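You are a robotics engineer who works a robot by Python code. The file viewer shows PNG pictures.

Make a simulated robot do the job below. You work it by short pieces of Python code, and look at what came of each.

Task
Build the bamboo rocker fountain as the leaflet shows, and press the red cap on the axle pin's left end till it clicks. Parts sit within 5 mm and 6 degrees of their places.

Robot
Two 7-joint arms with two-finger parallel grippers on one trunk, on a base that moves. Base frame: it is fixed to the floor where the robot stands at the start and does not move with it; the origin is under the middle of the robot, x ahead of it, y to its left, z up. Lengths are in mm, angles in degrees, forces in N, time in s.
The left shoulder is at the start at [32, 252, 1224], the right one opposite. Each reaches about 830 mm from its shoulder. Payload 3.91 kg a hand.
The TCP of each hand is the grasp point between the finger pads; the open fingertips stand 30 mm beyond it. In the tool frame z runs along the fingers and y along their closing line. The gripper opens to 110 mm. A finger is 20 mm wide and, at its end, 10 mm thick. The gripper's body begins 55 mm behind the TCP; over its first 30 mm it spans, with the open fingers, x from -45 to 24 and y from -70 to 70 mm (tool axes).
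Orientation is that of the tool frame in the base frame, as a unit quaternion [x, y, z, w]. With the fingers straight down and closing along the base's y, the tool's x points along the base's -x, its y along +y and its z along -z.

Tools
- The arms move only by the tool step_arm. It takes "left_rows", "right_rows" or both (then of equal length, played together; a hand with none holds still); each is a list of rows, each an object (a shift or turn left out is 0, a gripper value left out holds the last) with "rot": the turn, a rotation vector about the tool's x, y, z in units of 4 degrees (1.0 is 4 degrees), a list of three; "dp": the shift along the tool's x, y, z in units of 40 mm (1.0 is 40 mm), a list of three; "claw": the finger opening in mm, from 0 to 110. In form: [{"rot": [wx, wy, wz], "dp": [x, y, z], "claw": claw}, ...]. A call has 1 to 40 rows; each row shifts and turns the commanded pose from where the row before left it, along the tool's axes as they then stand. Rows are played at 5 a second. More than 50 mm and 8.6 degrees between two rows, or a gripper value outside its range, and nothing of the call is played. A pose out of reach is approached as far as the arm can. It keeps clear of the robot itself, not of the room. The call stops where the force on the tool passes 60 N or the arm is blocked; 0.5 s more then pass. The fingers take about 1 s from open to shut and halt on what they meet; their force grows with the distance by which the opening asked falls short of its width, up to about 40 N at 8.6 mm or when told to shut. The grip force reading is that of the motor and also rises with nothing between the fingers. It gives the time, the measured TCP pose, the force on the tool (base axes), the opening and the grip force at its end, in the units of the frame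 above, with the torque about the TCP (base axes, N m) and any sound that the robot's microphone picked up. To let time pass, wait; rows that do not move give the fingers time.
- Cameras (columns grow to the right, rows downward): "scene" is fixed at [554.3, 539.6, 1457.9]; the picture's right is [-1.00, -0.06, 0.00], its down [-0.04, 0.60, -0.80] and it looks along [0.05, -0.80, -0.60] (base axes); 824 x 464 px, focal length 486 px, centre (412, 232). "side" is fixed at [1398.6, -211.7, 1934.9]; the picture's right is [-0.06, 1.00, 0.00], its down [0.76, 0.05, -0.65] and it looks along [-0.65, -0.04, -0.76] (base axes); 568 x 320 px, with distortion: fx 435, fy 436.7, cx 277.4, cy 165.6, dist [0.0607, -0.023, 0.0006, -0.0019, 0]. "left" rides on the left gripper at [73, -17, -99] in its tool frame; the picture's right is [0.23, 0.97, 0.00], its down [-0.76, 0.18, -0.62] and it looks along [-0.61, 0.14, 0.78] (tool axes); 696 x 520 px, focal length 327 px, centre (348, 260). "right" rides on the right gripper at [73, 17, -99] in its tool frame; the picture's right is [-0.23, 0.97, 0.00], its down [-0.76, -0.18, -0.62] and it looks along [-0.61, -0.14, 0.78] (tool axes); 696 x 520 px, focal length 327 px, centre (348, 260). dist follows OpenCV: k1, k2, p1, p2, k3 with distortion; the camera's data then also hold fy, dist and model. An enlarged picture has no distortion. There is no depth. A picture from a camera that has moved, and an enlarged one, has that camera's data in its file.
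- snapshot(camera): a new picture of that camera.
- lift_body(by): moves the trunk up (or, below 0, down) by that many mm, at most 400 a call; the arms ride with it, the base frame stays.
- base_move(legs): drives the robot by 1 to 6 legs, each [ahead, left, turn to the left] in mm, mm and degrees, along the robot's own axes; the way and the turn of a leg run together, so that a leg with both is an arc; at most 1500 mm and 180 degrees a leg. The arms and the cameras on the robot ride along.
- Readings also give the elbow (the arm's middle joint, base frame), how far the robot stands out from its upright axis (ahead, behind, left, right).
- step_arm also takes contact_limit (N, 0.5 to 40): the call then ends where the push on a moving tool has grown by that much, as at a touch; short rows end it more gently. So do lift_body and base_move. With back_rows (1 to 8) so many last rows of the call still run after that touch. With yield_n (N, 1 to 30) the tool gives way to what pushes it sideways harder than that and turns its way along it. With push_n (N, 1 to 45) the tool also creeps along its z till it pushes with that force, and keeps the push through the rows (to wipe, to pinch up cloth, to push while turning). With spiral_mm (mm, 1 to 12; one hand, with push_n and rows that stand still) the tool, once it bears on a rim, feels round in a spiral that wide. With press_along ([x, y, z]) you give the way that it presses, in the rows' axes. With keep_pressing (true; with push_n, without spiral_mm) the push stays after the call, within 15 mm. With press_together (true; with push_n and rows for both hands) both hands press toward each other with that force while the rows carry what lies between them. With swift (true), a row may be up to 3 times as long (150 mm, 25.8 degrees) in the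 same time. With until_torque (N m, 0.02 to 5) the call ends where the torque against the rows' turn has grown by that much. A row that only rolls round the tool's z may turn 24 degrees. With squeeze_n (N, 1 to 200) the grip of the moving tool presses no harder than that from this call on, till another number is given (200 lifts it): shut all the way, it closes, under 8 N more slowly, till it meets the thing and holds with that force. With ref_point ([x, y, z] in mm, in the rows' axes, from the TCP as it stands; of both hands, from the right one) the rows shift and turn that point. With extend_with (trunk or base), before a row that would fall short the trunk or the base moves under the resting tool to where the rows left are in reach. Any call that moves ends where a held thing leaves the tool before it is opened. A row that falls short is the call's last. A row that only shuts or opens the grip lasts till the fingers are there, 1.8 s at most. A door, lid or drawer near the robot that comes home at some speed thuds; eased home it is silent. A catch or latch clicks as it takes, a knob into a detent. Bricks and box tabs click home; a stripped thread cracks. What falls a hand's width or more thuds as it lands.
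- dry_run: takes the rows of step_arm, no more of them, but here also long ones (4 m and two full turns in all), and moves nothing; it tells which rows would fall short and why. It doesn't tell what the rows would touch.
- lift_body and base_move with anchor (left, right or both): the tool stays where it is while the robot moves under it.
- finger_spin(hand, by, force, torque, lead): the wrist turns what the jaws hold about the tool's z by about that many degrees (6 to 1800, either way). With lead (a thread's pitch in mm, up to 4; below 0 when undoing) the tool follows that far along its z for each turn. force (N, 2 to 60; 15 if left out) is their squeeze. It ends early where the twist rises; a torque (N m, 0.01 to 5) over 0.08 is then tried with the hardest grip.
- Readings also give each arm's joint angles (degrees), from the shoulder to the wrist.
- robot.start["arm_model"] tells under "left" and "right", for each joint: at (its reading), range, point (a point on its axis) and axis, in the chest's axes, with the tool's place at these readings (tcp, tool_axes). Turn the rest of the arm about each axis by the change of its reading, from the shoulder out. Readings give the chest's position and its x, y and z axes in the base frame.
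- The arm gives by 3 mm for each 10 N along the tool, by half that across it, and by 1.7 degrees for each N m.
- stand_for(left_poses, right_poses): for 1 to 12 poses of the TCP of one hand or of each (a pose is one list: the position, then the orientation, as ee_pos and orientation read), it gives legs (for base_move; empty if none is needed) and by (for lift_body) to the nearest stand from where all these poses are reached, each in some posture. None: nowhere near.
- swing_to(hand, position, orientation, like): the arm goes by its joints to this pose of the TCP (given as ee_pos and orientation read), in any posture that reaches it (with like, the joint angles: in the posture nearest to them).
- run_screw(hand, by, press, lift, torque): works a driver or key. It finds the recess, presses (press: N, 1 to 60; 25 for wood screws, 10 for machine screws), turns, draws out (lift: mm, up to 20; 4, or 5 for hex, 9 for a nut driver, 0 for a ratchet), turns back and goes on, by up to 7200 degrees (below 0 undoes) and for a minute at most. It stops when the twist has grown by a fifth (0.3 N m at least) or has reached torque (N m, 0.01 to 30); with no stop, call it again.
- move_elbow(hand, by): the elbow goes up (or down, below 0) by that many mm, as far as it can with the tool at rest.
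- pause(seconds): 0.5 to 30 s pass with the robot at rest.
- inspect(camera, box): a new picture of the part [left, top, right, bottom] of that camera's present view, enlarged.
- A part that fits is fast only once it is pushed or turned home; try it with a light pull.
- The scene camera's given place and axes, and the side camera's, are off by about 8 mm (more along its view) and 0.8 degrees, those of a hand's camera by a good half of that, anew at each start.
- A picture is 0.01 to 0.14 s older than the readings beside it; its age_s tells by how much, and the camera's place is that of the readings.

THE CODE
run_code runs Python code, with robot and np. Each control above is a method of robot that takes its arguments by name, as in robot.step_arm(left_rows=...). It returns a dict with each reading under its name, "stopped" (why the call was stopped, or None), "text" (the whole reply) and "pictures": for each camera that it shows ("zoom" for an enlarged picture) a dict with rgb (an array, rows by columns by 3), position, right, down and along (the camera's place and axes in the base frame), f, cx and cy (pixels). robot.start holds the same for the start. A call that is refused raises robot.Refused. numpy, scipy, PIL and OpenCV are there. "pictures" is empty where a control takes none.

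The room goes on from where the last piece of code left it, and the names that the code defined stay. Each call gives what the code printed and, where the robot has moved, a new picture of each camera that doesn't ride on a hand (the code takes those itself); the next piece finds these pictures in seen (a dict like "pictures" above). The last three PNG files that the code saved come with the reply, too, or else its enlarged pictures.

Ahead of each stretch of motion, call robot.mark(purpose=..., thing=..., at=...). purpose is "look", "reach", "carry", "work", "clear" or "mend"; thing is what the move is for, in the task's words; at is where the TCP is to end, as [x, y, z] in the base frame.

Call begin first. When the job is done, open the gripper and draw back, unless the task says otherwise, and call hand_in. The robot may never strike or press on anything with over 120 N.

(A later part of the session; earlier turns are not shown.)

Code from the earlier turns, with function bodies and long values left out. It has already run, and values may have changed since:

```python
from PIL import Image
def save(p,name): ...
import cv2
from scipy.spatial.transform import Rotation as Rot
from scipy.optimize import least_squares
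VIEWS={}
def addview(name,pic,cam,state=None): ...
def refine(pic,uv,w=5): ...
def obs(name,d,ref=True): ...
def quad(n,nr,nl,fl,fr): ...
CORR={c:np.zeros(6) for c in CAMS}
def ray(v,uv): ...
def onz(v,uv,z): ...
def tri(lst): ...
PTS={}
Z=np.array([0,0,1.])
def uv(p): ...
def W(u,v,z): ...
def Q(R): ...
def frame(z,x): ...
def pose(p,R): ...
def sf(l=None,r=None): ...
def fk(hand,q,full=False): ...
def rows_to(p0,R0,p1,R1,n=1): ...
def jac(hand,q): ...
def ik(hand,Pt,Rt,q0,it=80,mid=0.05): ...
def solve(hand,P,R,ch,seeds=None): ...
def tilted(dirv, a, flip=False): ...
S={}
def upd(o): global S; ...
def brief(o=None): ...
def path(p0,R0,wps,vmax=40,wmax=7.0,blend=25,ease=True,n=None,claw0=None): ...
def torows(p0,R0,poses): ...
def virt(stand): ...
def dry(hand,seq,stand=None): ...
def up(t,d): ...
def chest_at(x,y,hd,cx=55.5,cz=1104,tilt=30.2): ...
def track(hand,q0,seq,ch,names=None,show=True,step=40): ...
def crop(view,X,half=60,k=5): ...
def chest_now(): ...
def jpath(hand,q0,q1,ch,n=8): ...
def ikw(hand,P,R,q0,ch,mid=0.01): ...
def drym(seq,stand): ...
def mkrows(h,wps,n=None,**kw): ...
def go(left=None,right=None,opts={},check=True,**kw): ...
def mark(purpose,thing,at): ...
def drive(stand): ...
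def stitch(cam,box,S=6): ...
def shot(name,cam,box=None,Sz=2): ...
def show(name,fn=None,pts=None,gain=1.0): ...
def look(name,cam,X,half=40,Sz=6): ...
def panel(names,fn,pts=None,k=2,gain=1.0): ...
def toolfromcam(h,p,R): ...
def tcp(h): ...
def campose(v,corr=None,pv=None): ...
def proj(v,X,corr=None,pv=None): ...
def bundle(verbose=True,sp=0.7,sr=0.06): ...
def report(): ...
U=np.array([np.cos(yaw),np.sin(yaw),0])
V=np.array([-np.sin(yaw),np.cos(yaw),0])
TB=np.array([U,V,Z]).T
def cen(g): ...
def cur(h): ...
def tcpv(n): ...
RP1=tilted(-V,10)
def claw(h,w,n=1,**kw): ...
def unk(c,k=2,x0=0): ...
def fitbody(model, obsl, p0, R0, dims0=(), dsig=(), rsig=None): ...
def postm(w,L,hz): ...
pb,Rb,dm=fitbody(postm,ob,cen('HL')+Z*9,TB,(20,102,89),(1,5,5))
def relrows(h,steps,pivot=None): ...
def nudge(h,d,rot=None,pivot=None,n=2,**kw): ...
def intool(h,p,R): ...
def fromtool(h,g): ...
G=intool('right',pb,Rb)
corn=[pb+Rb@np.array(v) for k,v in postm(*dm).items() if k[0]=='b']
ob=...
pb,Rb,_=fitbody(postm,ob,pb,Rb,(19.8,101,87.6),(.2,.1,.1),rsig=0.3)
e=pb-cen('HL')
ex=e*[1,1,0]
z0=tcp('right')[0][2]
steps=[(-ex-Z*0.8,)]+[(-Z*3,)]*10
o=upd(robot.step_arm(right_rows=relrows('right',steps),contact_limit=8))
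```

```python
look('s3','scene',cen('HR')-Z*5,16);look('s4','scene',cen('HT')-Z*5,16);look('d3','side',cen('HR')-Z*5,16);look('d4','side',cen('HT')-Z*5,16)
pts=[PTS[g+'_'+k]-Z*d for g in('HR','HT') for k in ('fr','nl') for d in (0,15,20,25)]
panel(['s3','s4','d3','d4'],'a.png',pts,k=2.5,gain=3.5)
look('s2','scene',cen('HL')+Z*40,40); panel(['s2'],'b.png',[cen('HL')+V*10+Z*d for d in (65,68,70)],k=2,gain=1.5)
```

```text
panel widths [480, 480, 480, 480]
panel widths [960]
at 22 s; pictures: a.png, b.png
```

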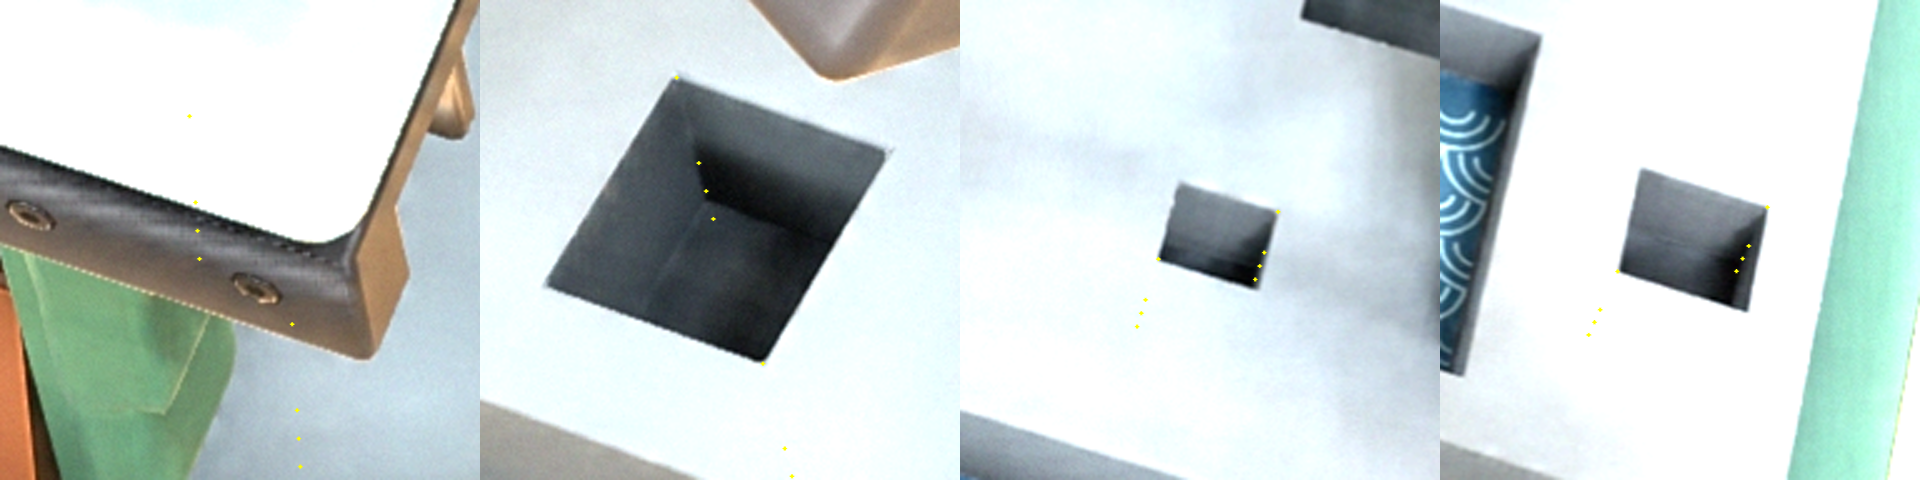

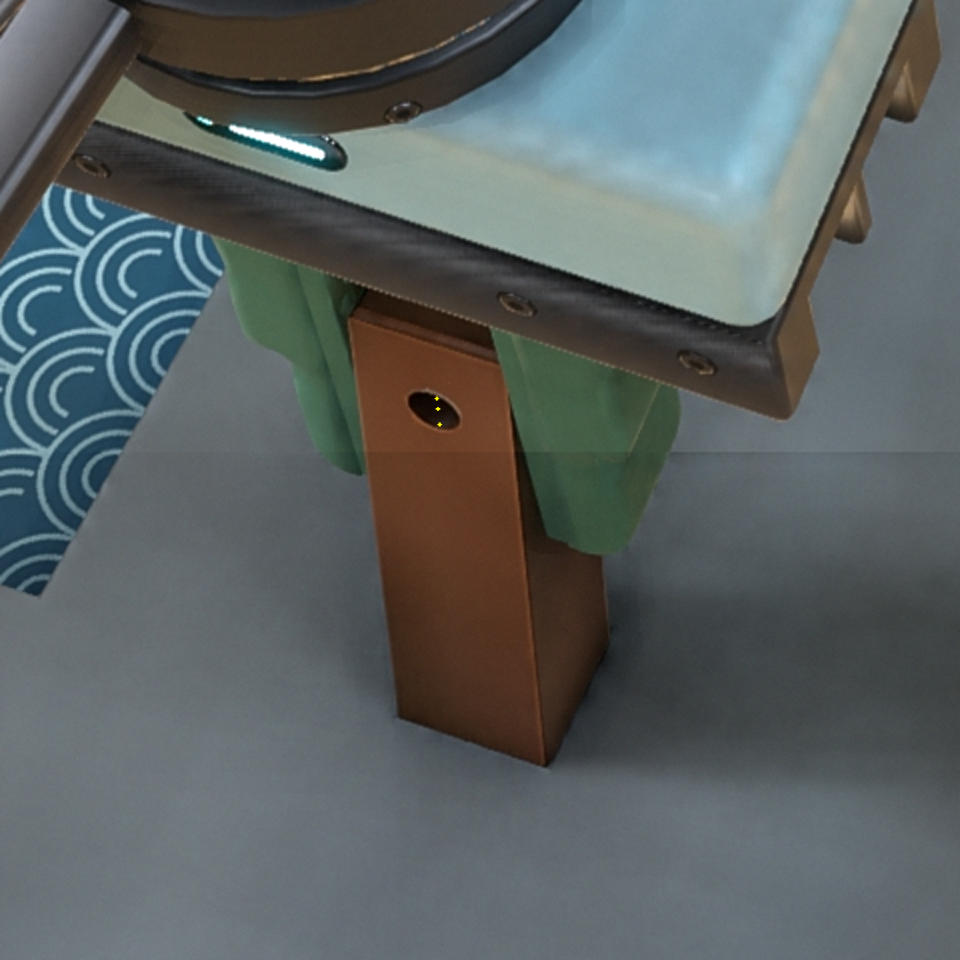

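```python
ims=[]
for g in ('HL','HR'):
    a,o_=crop('SB',cen(g),70,6); a=np.clip(a.astype(float)*4,0,255).astype(np.uint8).copy()
    for d in (0,18,20,22,24):
        c=(proj('SB',PTS[g+'_fr']-Z*d)-o_+.5)*6-.5; cv2.circle(a,(int(c[0]),int(c[1])),2,(255,255,0),-1)
    ims.append(a)
Image.fromarray(np.hstack(ims)).save('a.png')
```

```text
at 22 s; pictures: a.png
```

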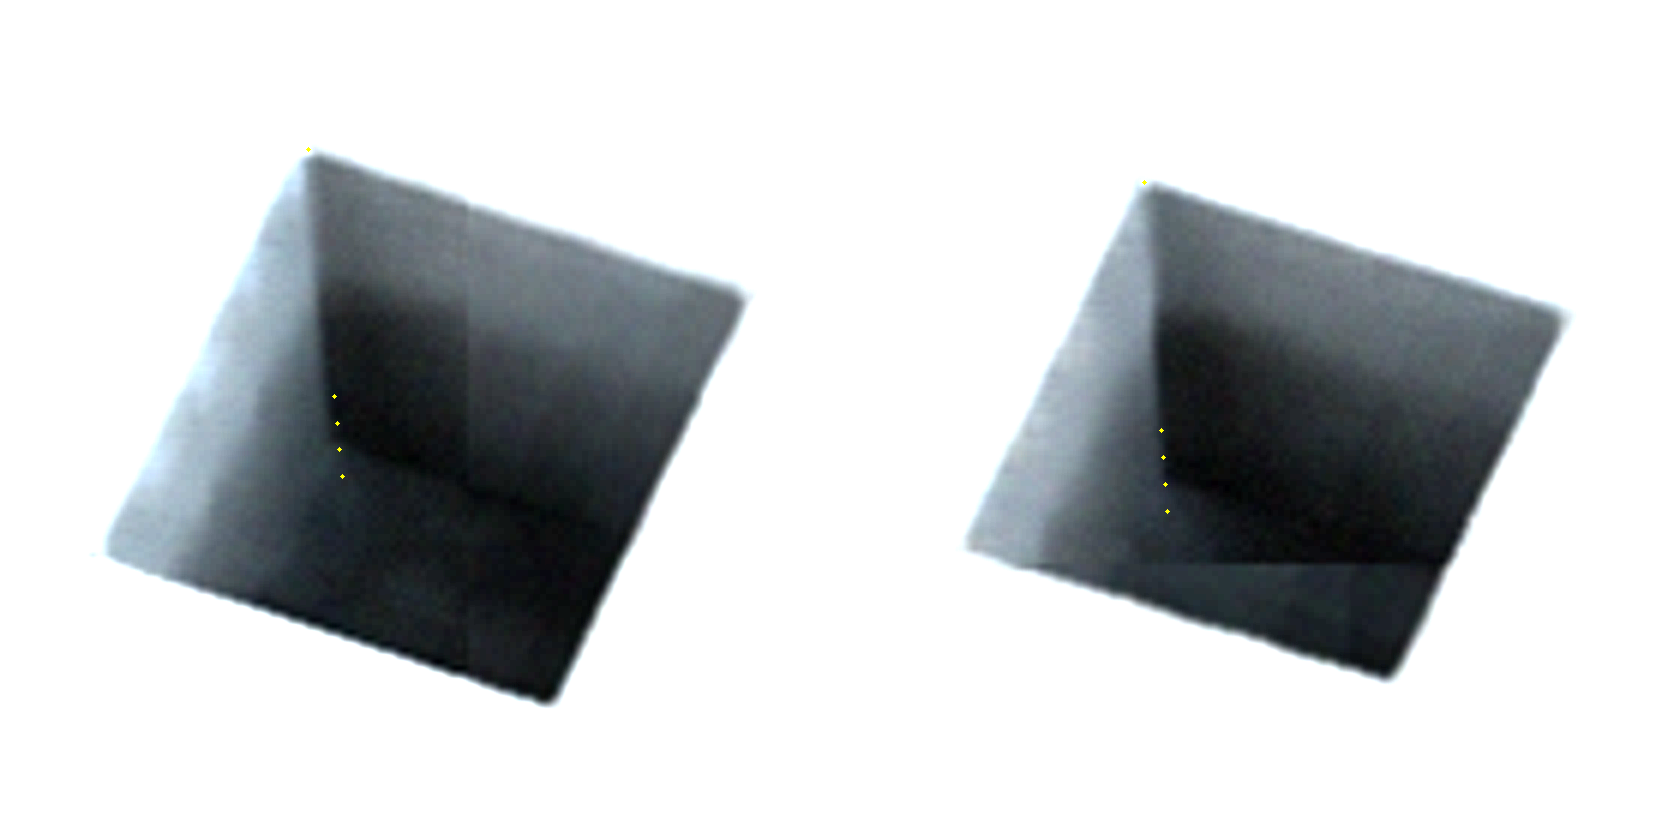

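```python
mark('work','first short post',tcp('right')[0]-Z*2)
z1=tcp('right')[0][2]
o=upd(robot.step_arm(right_rows=relrows('right',[(-Z*1.5,)]*7),contact_limit=20)); brief(); print(o['text'][-300:])
print('moved',z1-tcp('right')[0][2])
look('s2','scene',cen('HL')+Z*65,15); panel(['s2'],'b.png',[cen('HL')+V*10+Z*d for d in (64,66,68,70)],k=4,gain=1.5)
```

```text
stopped: stopped in row 7 (right hand): the force on the tool changed by as much as was asked; the commanded pose now lies on the row's line, as far along as the tool got | t 24.1
left uv [481.9  674.45 951.9 ] F [-0.51 -0.37 -0.8 ] w 60.2 g 0.1 q [111.0, 81.6, -72.1, 122.4, -86.0, 98.5, -93.7]
right uv [572.95 307.62 883.1 ] F [ 0.81 -0.58  1.5 ] w 19.4 g 40.0 q [120.2, 5.1, -95.1, 98.2, -88.0, 94.7, 15.5]
19.0]
chest position: [281.2, 135.3, 1108.2]
chest axes: [[0.8627, -0.0889, -0.4979], [0.1025, 0.9947, 0.0001], [0.4953, -0.0511, 0.8672]]
stopped in row 7 (right hand): the force on the tool changed by as much as was asked; the commanded pose now lies on the row's line, as far along as the tool got
moved 0.002764084806926803
panel widths [720]
at 24 s; pictures: scene, side, b.png
```

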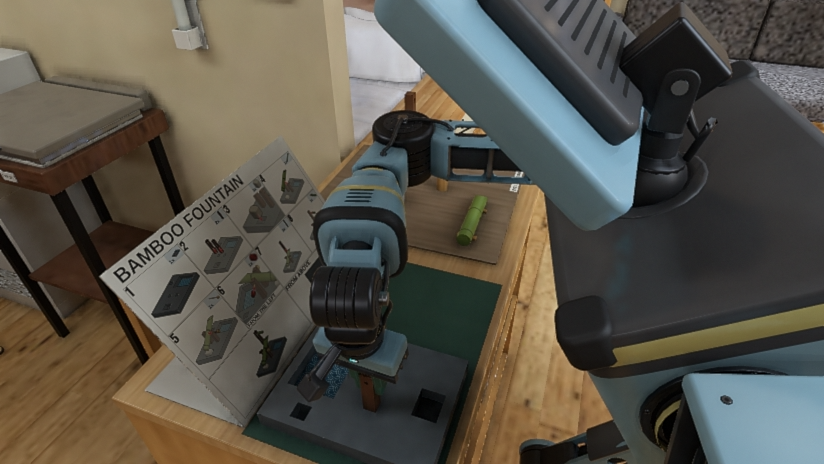

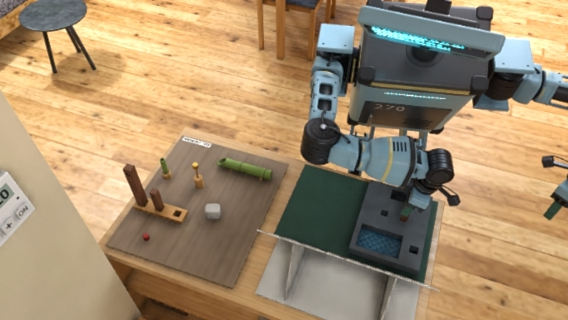

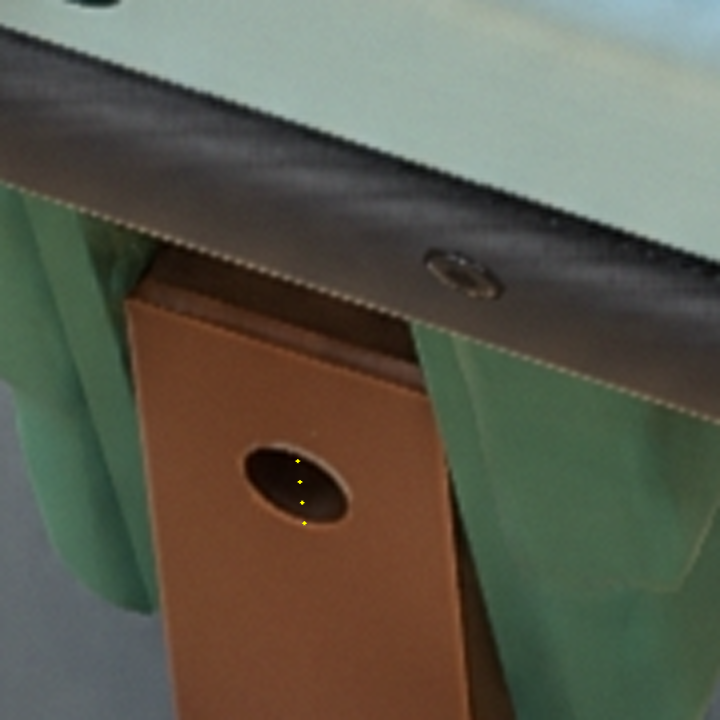

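```python
RP2=tilted(-V,15)
p,R=tcp('right')
mark('clear','first short post',p+Z*55)
claw('right',44)
g2=cen('P2')-Z*19-RP2[:,2]*11
dft=W(3.7,2.4,-0.6)
mark('reach','second short post',g2)
go(right=[(p+Z*55,RP1),(p+Z*70-V*50+U*20,RP1),(W(715,-50,955),RP2),(g2+dft+Z*70+V*45-U*10,RP2),(g2+dft+Z*45,RP2),(g2+dft,RP2)],vmax=42,blend=14); brief()
print(uv(tcp('right')[0]),uv(g2))
shot('R5','right',[150,0,550,330],3); show('R5',pts=PTS)
look('s2','scene',cen('HL')+Z*45,45);look('d2','side',cen('HL')+Z*45,45); panel(['s2','d2'],'b.png',PTS,k=1.7,gain=1.5)
```

```text
stopped: None | t 29.6
left uv [482.09 674.51 951.7 ] F [-0.69  0.2  -0.3 ] w 60.2 g 0.0 q [109.5, 81.5, -72.0, 122.4, -86.7, 97.8, -93.8]
right uv [ 799.9  -402.39  878.9 ] F [ 0.03 -0.1   0.2 ] w 44.2 g 0.0 q [116.6, 68.3, -94.5, 50.7, -101.2, 82.8, -94.2]
[ 799.89 -403.05  877.5 ] [ 798.21 -405.21  880.63]
panel widths [918, 918]
at 30 s; pictures: scene, side, R5.png, b.png
```

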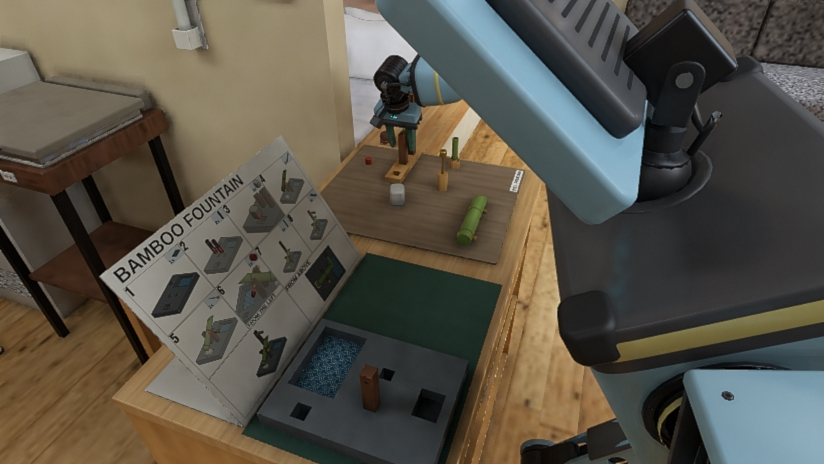

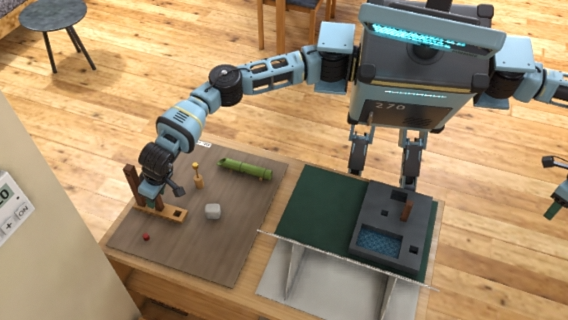

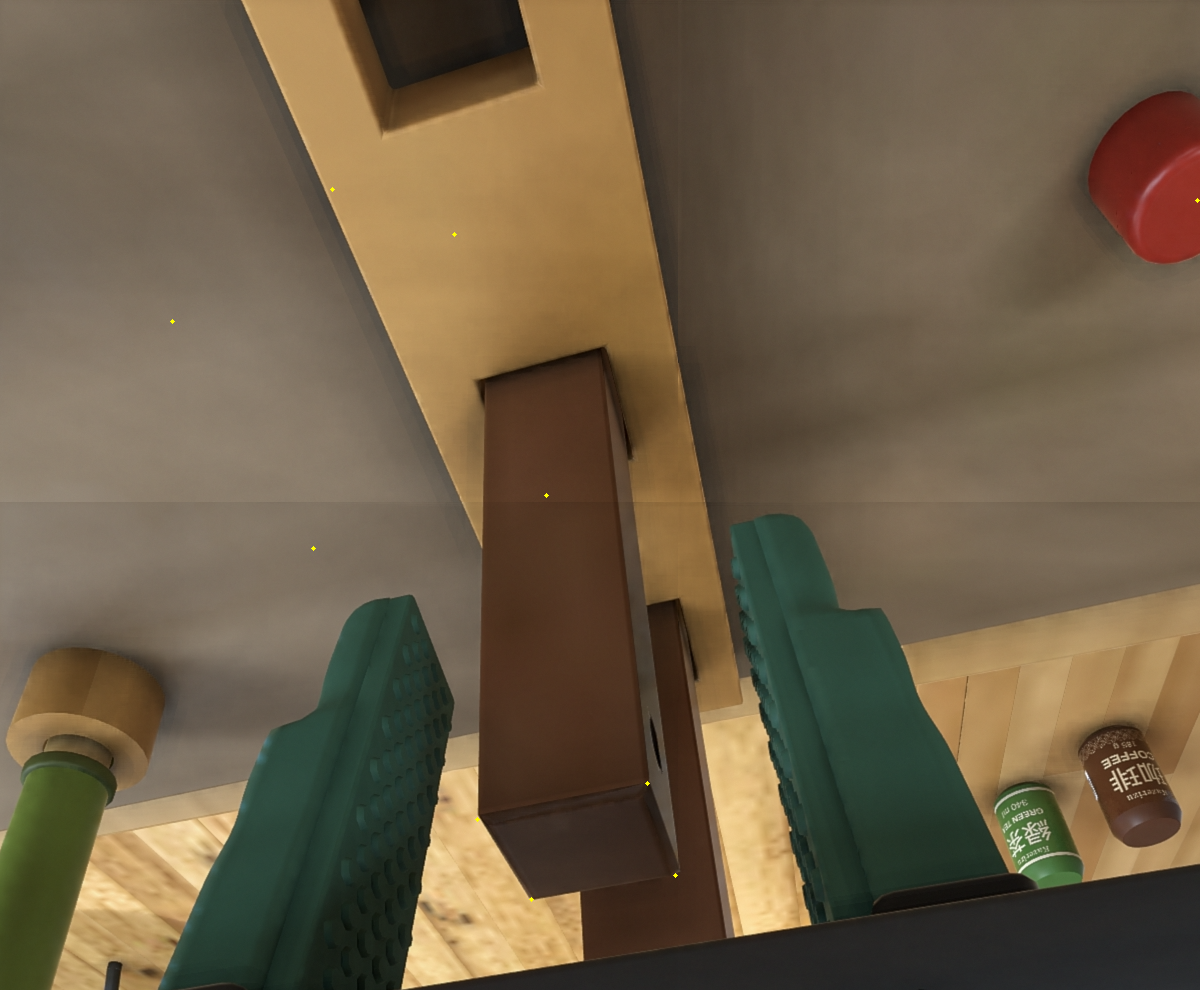

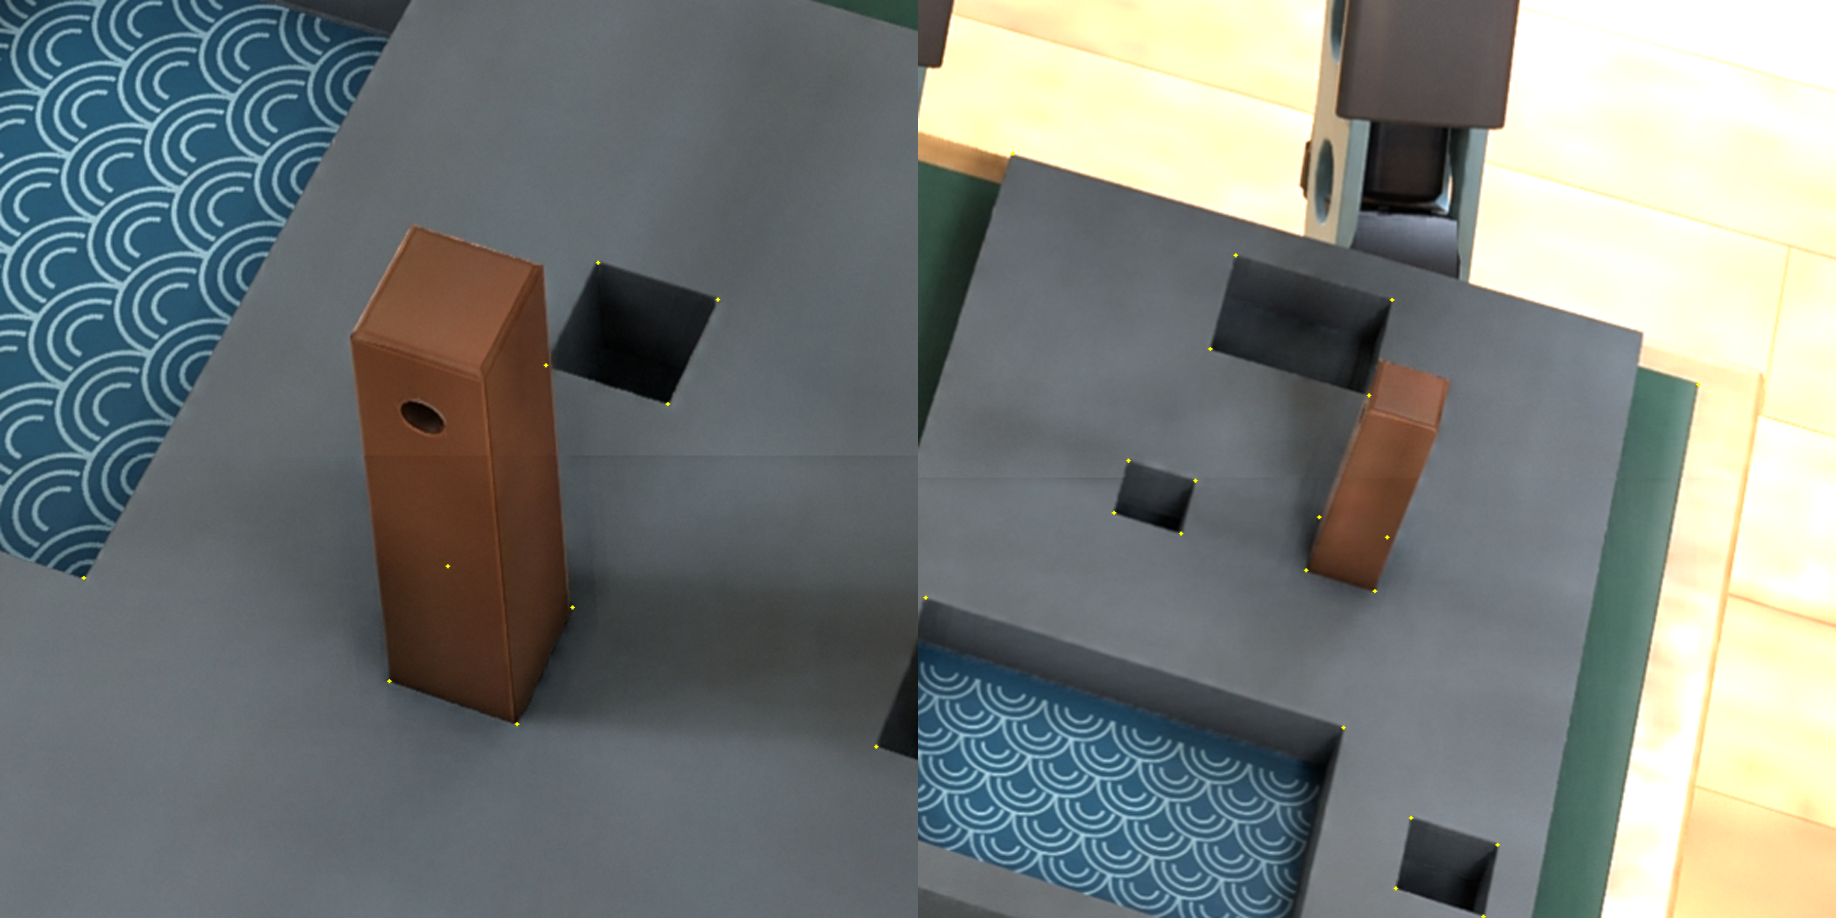

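```python
claw('right',0); brief()
pg,Rg=tcp('right')
pb=cen('P2')-Z*101; G=intool('right',pb,TB); G=(G[0]*[1,0,1],G[1]); print(G[0])
Rz90=Rot.from_euler('z',90,degrees=True).as_matrix()
RHR=Rz90@Rg
tgt=cen('HR')+Z*7-RHR@G[0]
mark('carry','second short post',tgt)
dd=W(-2.5,-1.5,1.5)
go(right=[(pg+Z*35,Rg),(pg+Z*55+V*30-U*5,Rg),(W(715,-50,950),tilted((U-V)/2**.5,15)),(tgt+dd+Z*25-V*50+U*10,RHR),(tgt+dd,RHR)],vmax=40,blend=14); brief()
print(uv(tcp('right')[0]),uv(tgt))
pb,Rb=fromtool('right',G); Rb=Rb@Rot.from_euler('z',-90,degrees=True).as_matrix(); print('pred err',uv(pb-cen('HR')))
corn=[pb+Rb@np.array(v) for k,v in postm(*dm).items()]
shot('R6','right',[100,0,600,330],3); show('R6',pts={**PTS,**dict(enumerate(corn))})
look('s2','scene',cen('HR')+Z*5,25);look('d2','side',cen('HR')+Z*5,25); panel(['s2','d2'],'a.png',list(PTS.values())+corn,k=3,gain=1.5)
```

```text
stopped: None | t 30.4
left uv [482.09 674.51 951.7 ] F [-0.33 -0.94  0.4 ] w 60.2 g 0.1 q [109.5, 81.5, -72.0, 122.4, -86.7, 97.8, -93.8]
right uv [ 799.96 -402.27  878.9 ] F [-1.43 -0.14  0.1 ] w 19.4 g 40.1 q [116.6, 68.3, -94.4, 50.7, -101.2, 82.8, -94.3]
[17.86 -0.   88.02]
stopped: None | t 35.0
left uv [482.15 674.32 951.8 ] F [-0.29 -0.41 -0.5 ] w 60.2 g 0.1 q [111.0, 81.5, -71.5, 122.5, -85.8, 99.0, -93.7]
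right uv [565.08 248.69 907.8 ] F [0.   0.32 0.2 ] w 19.4 g 40.8 q [121.2, 17.9, -92.1, 123.3, -103.2, 95.3, -63.2]
[564.68 246.2  905.43] [567.44 249.05 906.69]
pred err [-2.35 -2.99  5.77]
panel widths [900, 900]
at 35 s; pictures: scene, side, R6.png, a.png
```

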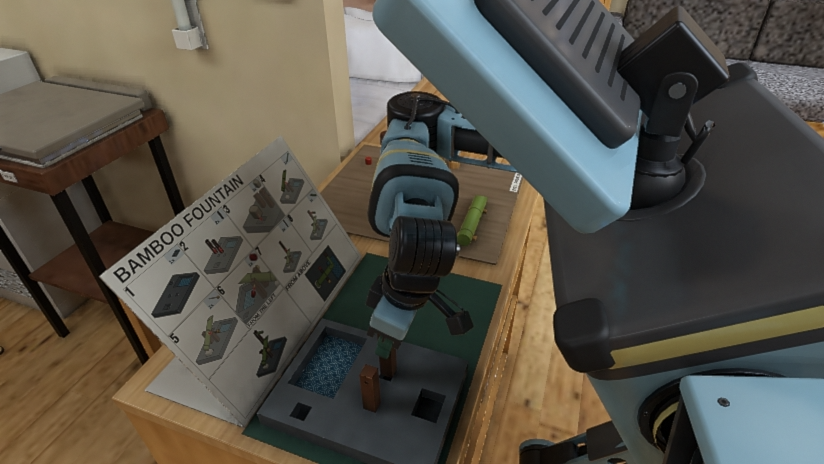

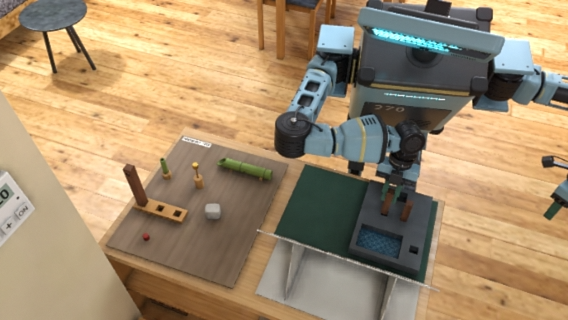

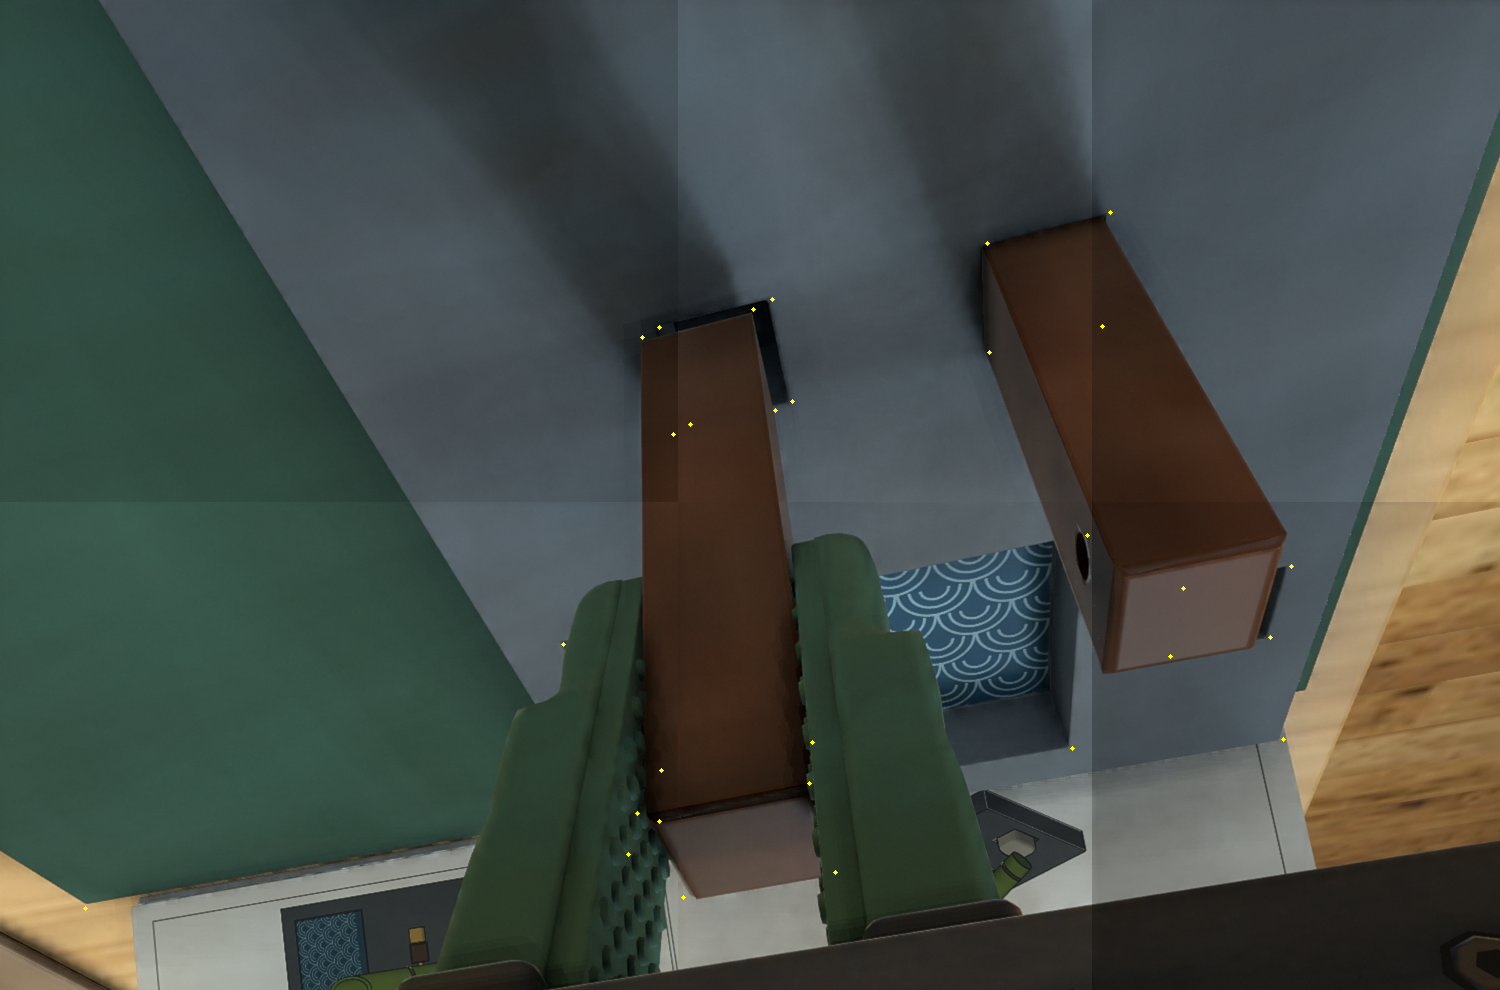

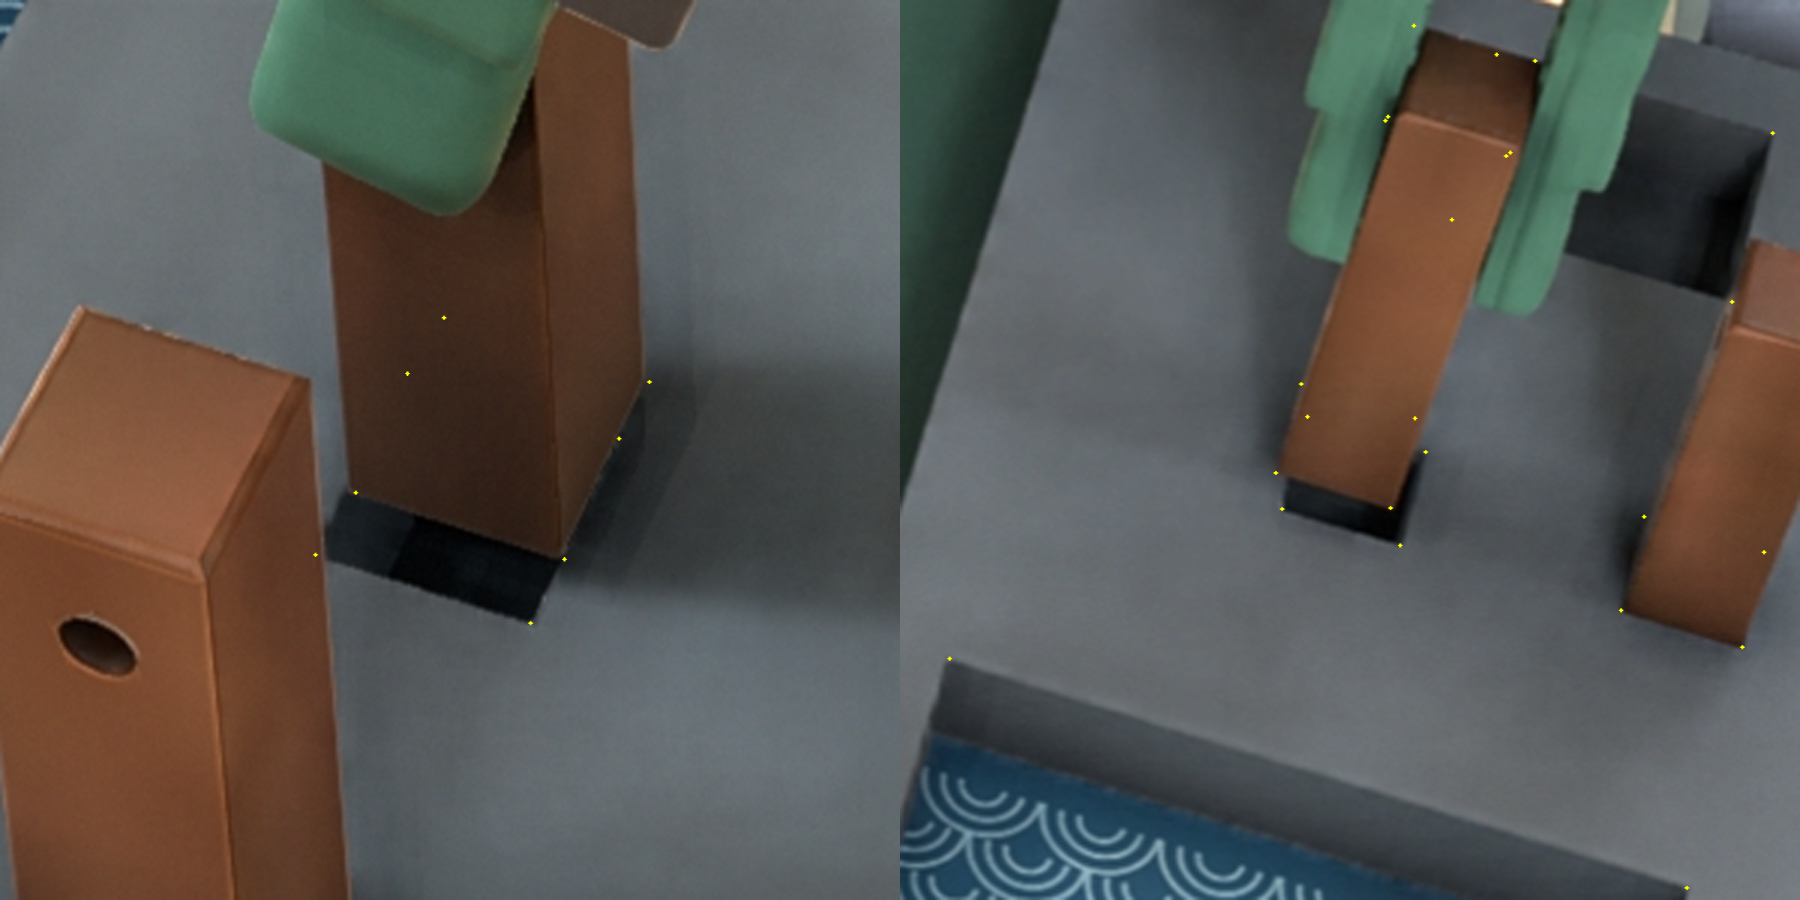

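```python
obs('R6',{'HR_nl':(767,301),'HR_fl':(788,401),'HL_nr':(982,246),'HL_nl':(1105,215),'P_fl':(1068,746),'B_fl':(1280,738),'HT_nl':(1286,567),'M_fr':(86,903)})
obs('R5',quad('P2',(531,898),(479,815),(647,782),(678,874)),ref=False)
bundle(sp=1.0,verbose=False); print(VIEWS['R6']['pv'],CORR)
ob=[('s2','bfl',unk((350,489),3),.6),('s2','bnl',unk((561,558),3),.6),('s2','bnr',unk((645,383),3),1.5),('d2','bfr',unk((1281,473),3,900),.6),('d2','bfl',unk((1396,507),3,900),.6),('d2','tfr',unk((1399,113),3,900),1.2),('d2','tfl',unk((1521,147),3,900),1.2),
('R6','bnr',(642,340),1),('R6','bnl',(752,314),1),('R6','tnr',(649,817),3),('R6','tfr',(697,898),3)]
pb,Rb,dm2=fitbody(postm,ob,pb,Rb,(19.8,101,87.6),(.3,3,.1))
e=pb-cen('HR'); print('err',uv(e))
G=intool('right',pb,Rb)
nudge('right',-e+Z*2.0,rot=Rot.from_matrix(TB@Rb.T).as_rotvec(degrees=True)*0.8,pivot=pb,n=2); brief()
pb,Rb=fromtool('right',G); print('pred err',uv(pb-cen('HR')))
look('s2','scene',cen('HR'),20);look('d2','side',cen('HR'),20)
corn=[pb+Rb@np.array(v) for k,v in postm(*dm).items() if k[0]=='b']
panel(['s2','d2'],'a.png',[PTS['HR_'+k] for k in ('fr','fl','nl','nr')],k=4,gain=1.7)
```

```text
[ 0.51  0.16 -0.81 -0.05 -0.   -0.04] {'scene': array([ 0.92, -2.92,  4.33, -0.33,  0.5 ,  0.88]), 'side': array([-0.47,  0.06, 10.43, -0.27, -0.25,  0.09]), 'left': array([ 2.55, -3.77, -7.72, -0.15, -0.03,  0.17]), 'right': array([ 0.79,  0.54,  5.12, -0.31,  0.37,  0.12])}
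pos uv [570.58 245.75 816.71] rot uv [-0.84 -0.27  0.01] dims [ 19.66 100.99  87.6 ] res 1.4
err [-2.19 -2.35  6.72]
stopped: None | t 35.9
left uv [481.96 674.58 951.8 ] F [-0.32  0.   -0.5 ] w 60.2 g 0.1 q [110.5, 81.6, -72.0, 122.4, -86.2, 98.4, -93.8]
right uv [566.86 249.36 901.7 ] F [ 0.13 -0.07 -0.3 ] w 19.4 g 40.1 q [120.2, 18.5, -93.1, 122.9, -104.5, 93.7, -63.7]
pred err [-0.07  0.95  2.3 ]
panel widths [960, 960]
at 36 s; pictures: scene, side, a.png
```

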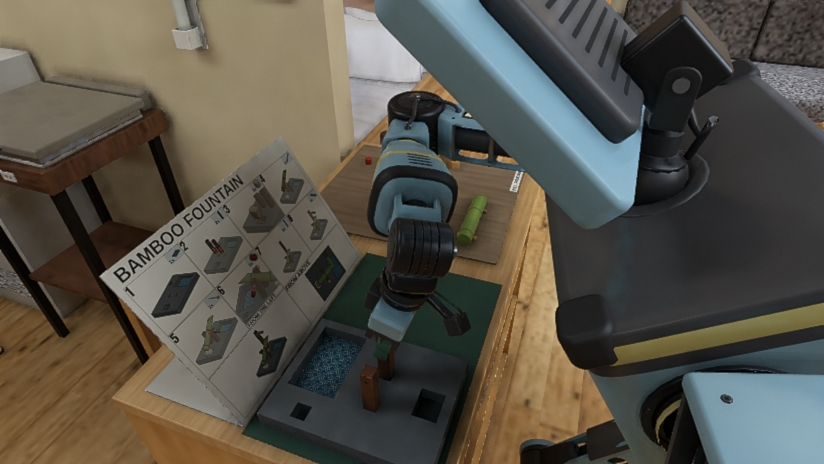

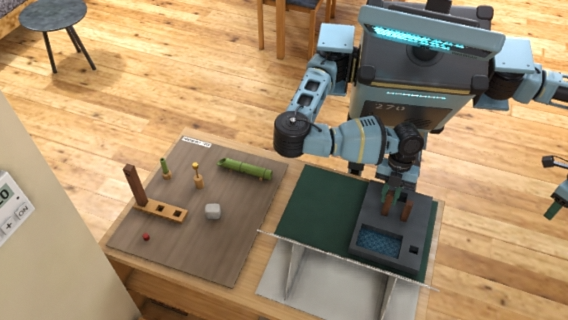

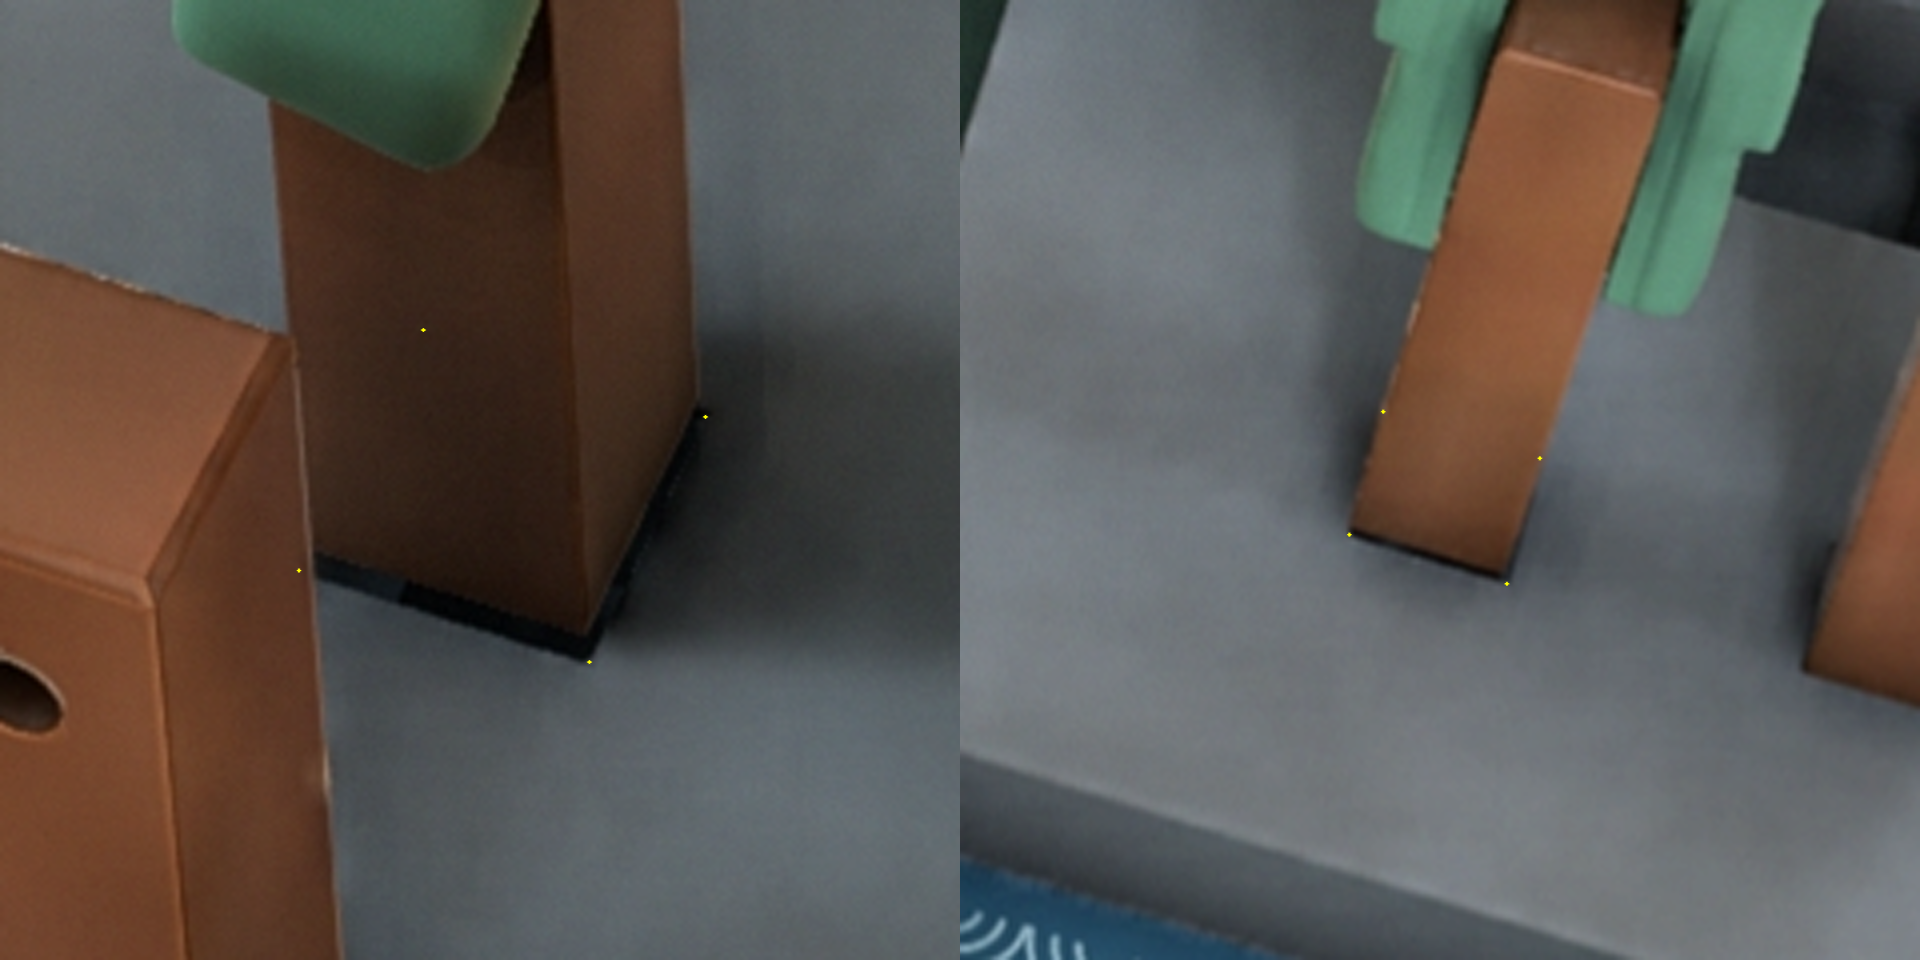

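```python
ob=[('s2','bnl',unk((588,632),4),.5),('s2','bnr',unk((699,398),4),.7),('d2','bfr',unk((1351,525),4,960),.5),('d2','bfl',unk((1508,573),4,960),.5)]
pb,Rb,_=fitbody(postm,ob,pb,Rb,(19.7,101,87.6),(.1,.1,.1),rsig=0.2)
e=pb-cen('HR'); print('err',uv(e))
z0=tcp('right')[0][2]
o=upd(robot.step_arm(right_rows=relrows('right',[(-e*[1,1,0]-Z*0.7,)]+[(-Z*3.5,)]*5),contact_limit=8)); brief()
if not o['stopped']:
    o=upd(robot.step_arm(right_rows=relrows('right',[(-Z*2,)]*9),contact_limit=30)); brief()
print('sunk',z0-tcp('right')[0][2]-e[2], S['right_ft_torque']); print(o['text'][-250:])
```

```text
pos uv [572.79 247.76 811.94] rot uv [0.05 0.04 0.11] dims [ 19.72 101.    87.6 ] res 1.6
err [ 0.01 -0.34  1.95]
stopped: None | t 37.6
left uv [482.18 674.54 951.6 ] F [-0.17 -0.47 -0.9 ] w 60.2 g 0.1 q [110.5, 81.6, -72.0, 122.4, -86.2, 98.4, -93.7]
right uv [568.24 248.64 884.9 ] F [0.85 1.95 0.  ] w 19.4 g 40.3 q [118.6, 18.3, -94.8, 122.6, -106.9, 92.6, -63.6]
stopped: stopped in row 9 (right hand): the force on the tool changed by as much as was asked; the commanded pose now lies on the row's line, as far along as the tool got | t 40.0
left uv [479.87 674.54 952.9 ] F [-0.59  0.55  0.3 ] w 60.2 g 0.0 q [110.6, 81.6, -71.9, 122.4, -86.2, 98.4, -93.7]
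right uv [567.92 250.32 880.6 ] F [ 0.17 -1.2   3.  ] w 19.4 g 39.9 q [118.2, 18.2, -95.0, 122.2, -107.3, 92.6, -63.8]
sunk 19.386534948488247 [-0.06, -0.02, 0.01]
est axes: [[0.8634, -0.0889, -0.4966], [0.1025, 0.9947, 0.0001], [0.494, -0.051, 0.868]]
stopped in row 9 (right hand): the force on the tool changed by as much as was asked; the commanded pose now lies on the row's line, as far along as the tool got
at 40 s; pictures: scene, side
```

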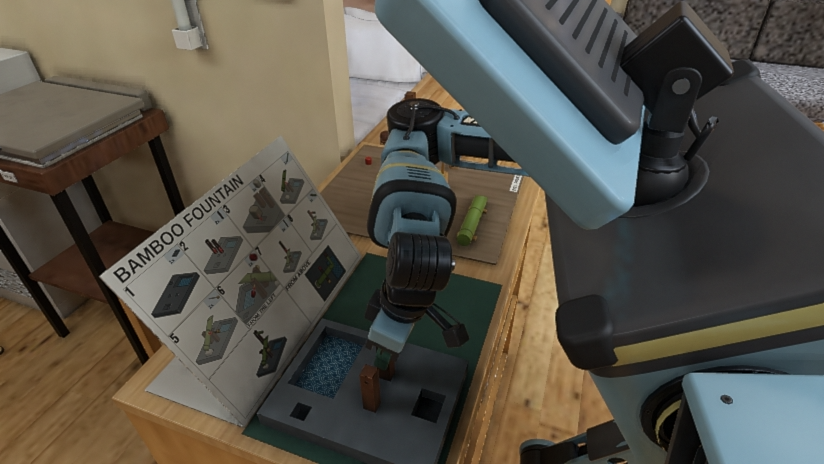

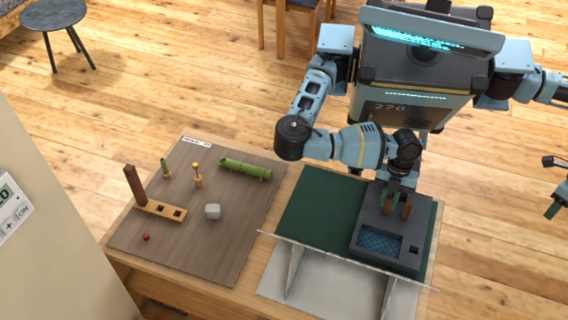

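```python
def topview(view,c,z,half=50,k=6,gain=1.0):
    # picture up = +u, picture left = +v
    g=(np.arange(2*half*k)+.5)/k-half
    uu,vv=np.meshgrid(-g,-g,indexing='ij'); cu=uv(c)
    X=(cu[0]+uu)[...,None]*U+(cu[1]+vv)[...,None]*V+z*Z
    m=proj(view,X).astype(np.float32)
    im=np.clip(cv2.remap(VIEWS[view]['pic']['rgb'],m[...,0],m[...,1],cv2.INTER_CUBIC)*gain,0,255).astype(np.uint8)
    for t in range(0,2*half*k+1,10*k):
        im[::4,min(t,im.shape[1]-1)]=(255,255,0); im[min(t,im.shape[0]-1),::4]=(255,255,0)
    return im
st0=tri([('ST',(283,648)),('DT',(676,462))]); print(uv(st0))
look('s5','scene',st0-Z*20,16);look('d5','side',st0-Z*20,16)
panel(['s5','d5'],'a.png',k=4.5,gain=1.2)
Image.fromarray(np.hstack([topview(v,st0,st0[2]) for v in ('s5','d5','R1')])).save('b.png')
```

```text
[ 752.21 -247.1   825.66]
panel widths [864, 864]
at 40 s; pictures: a.png, b.png
```

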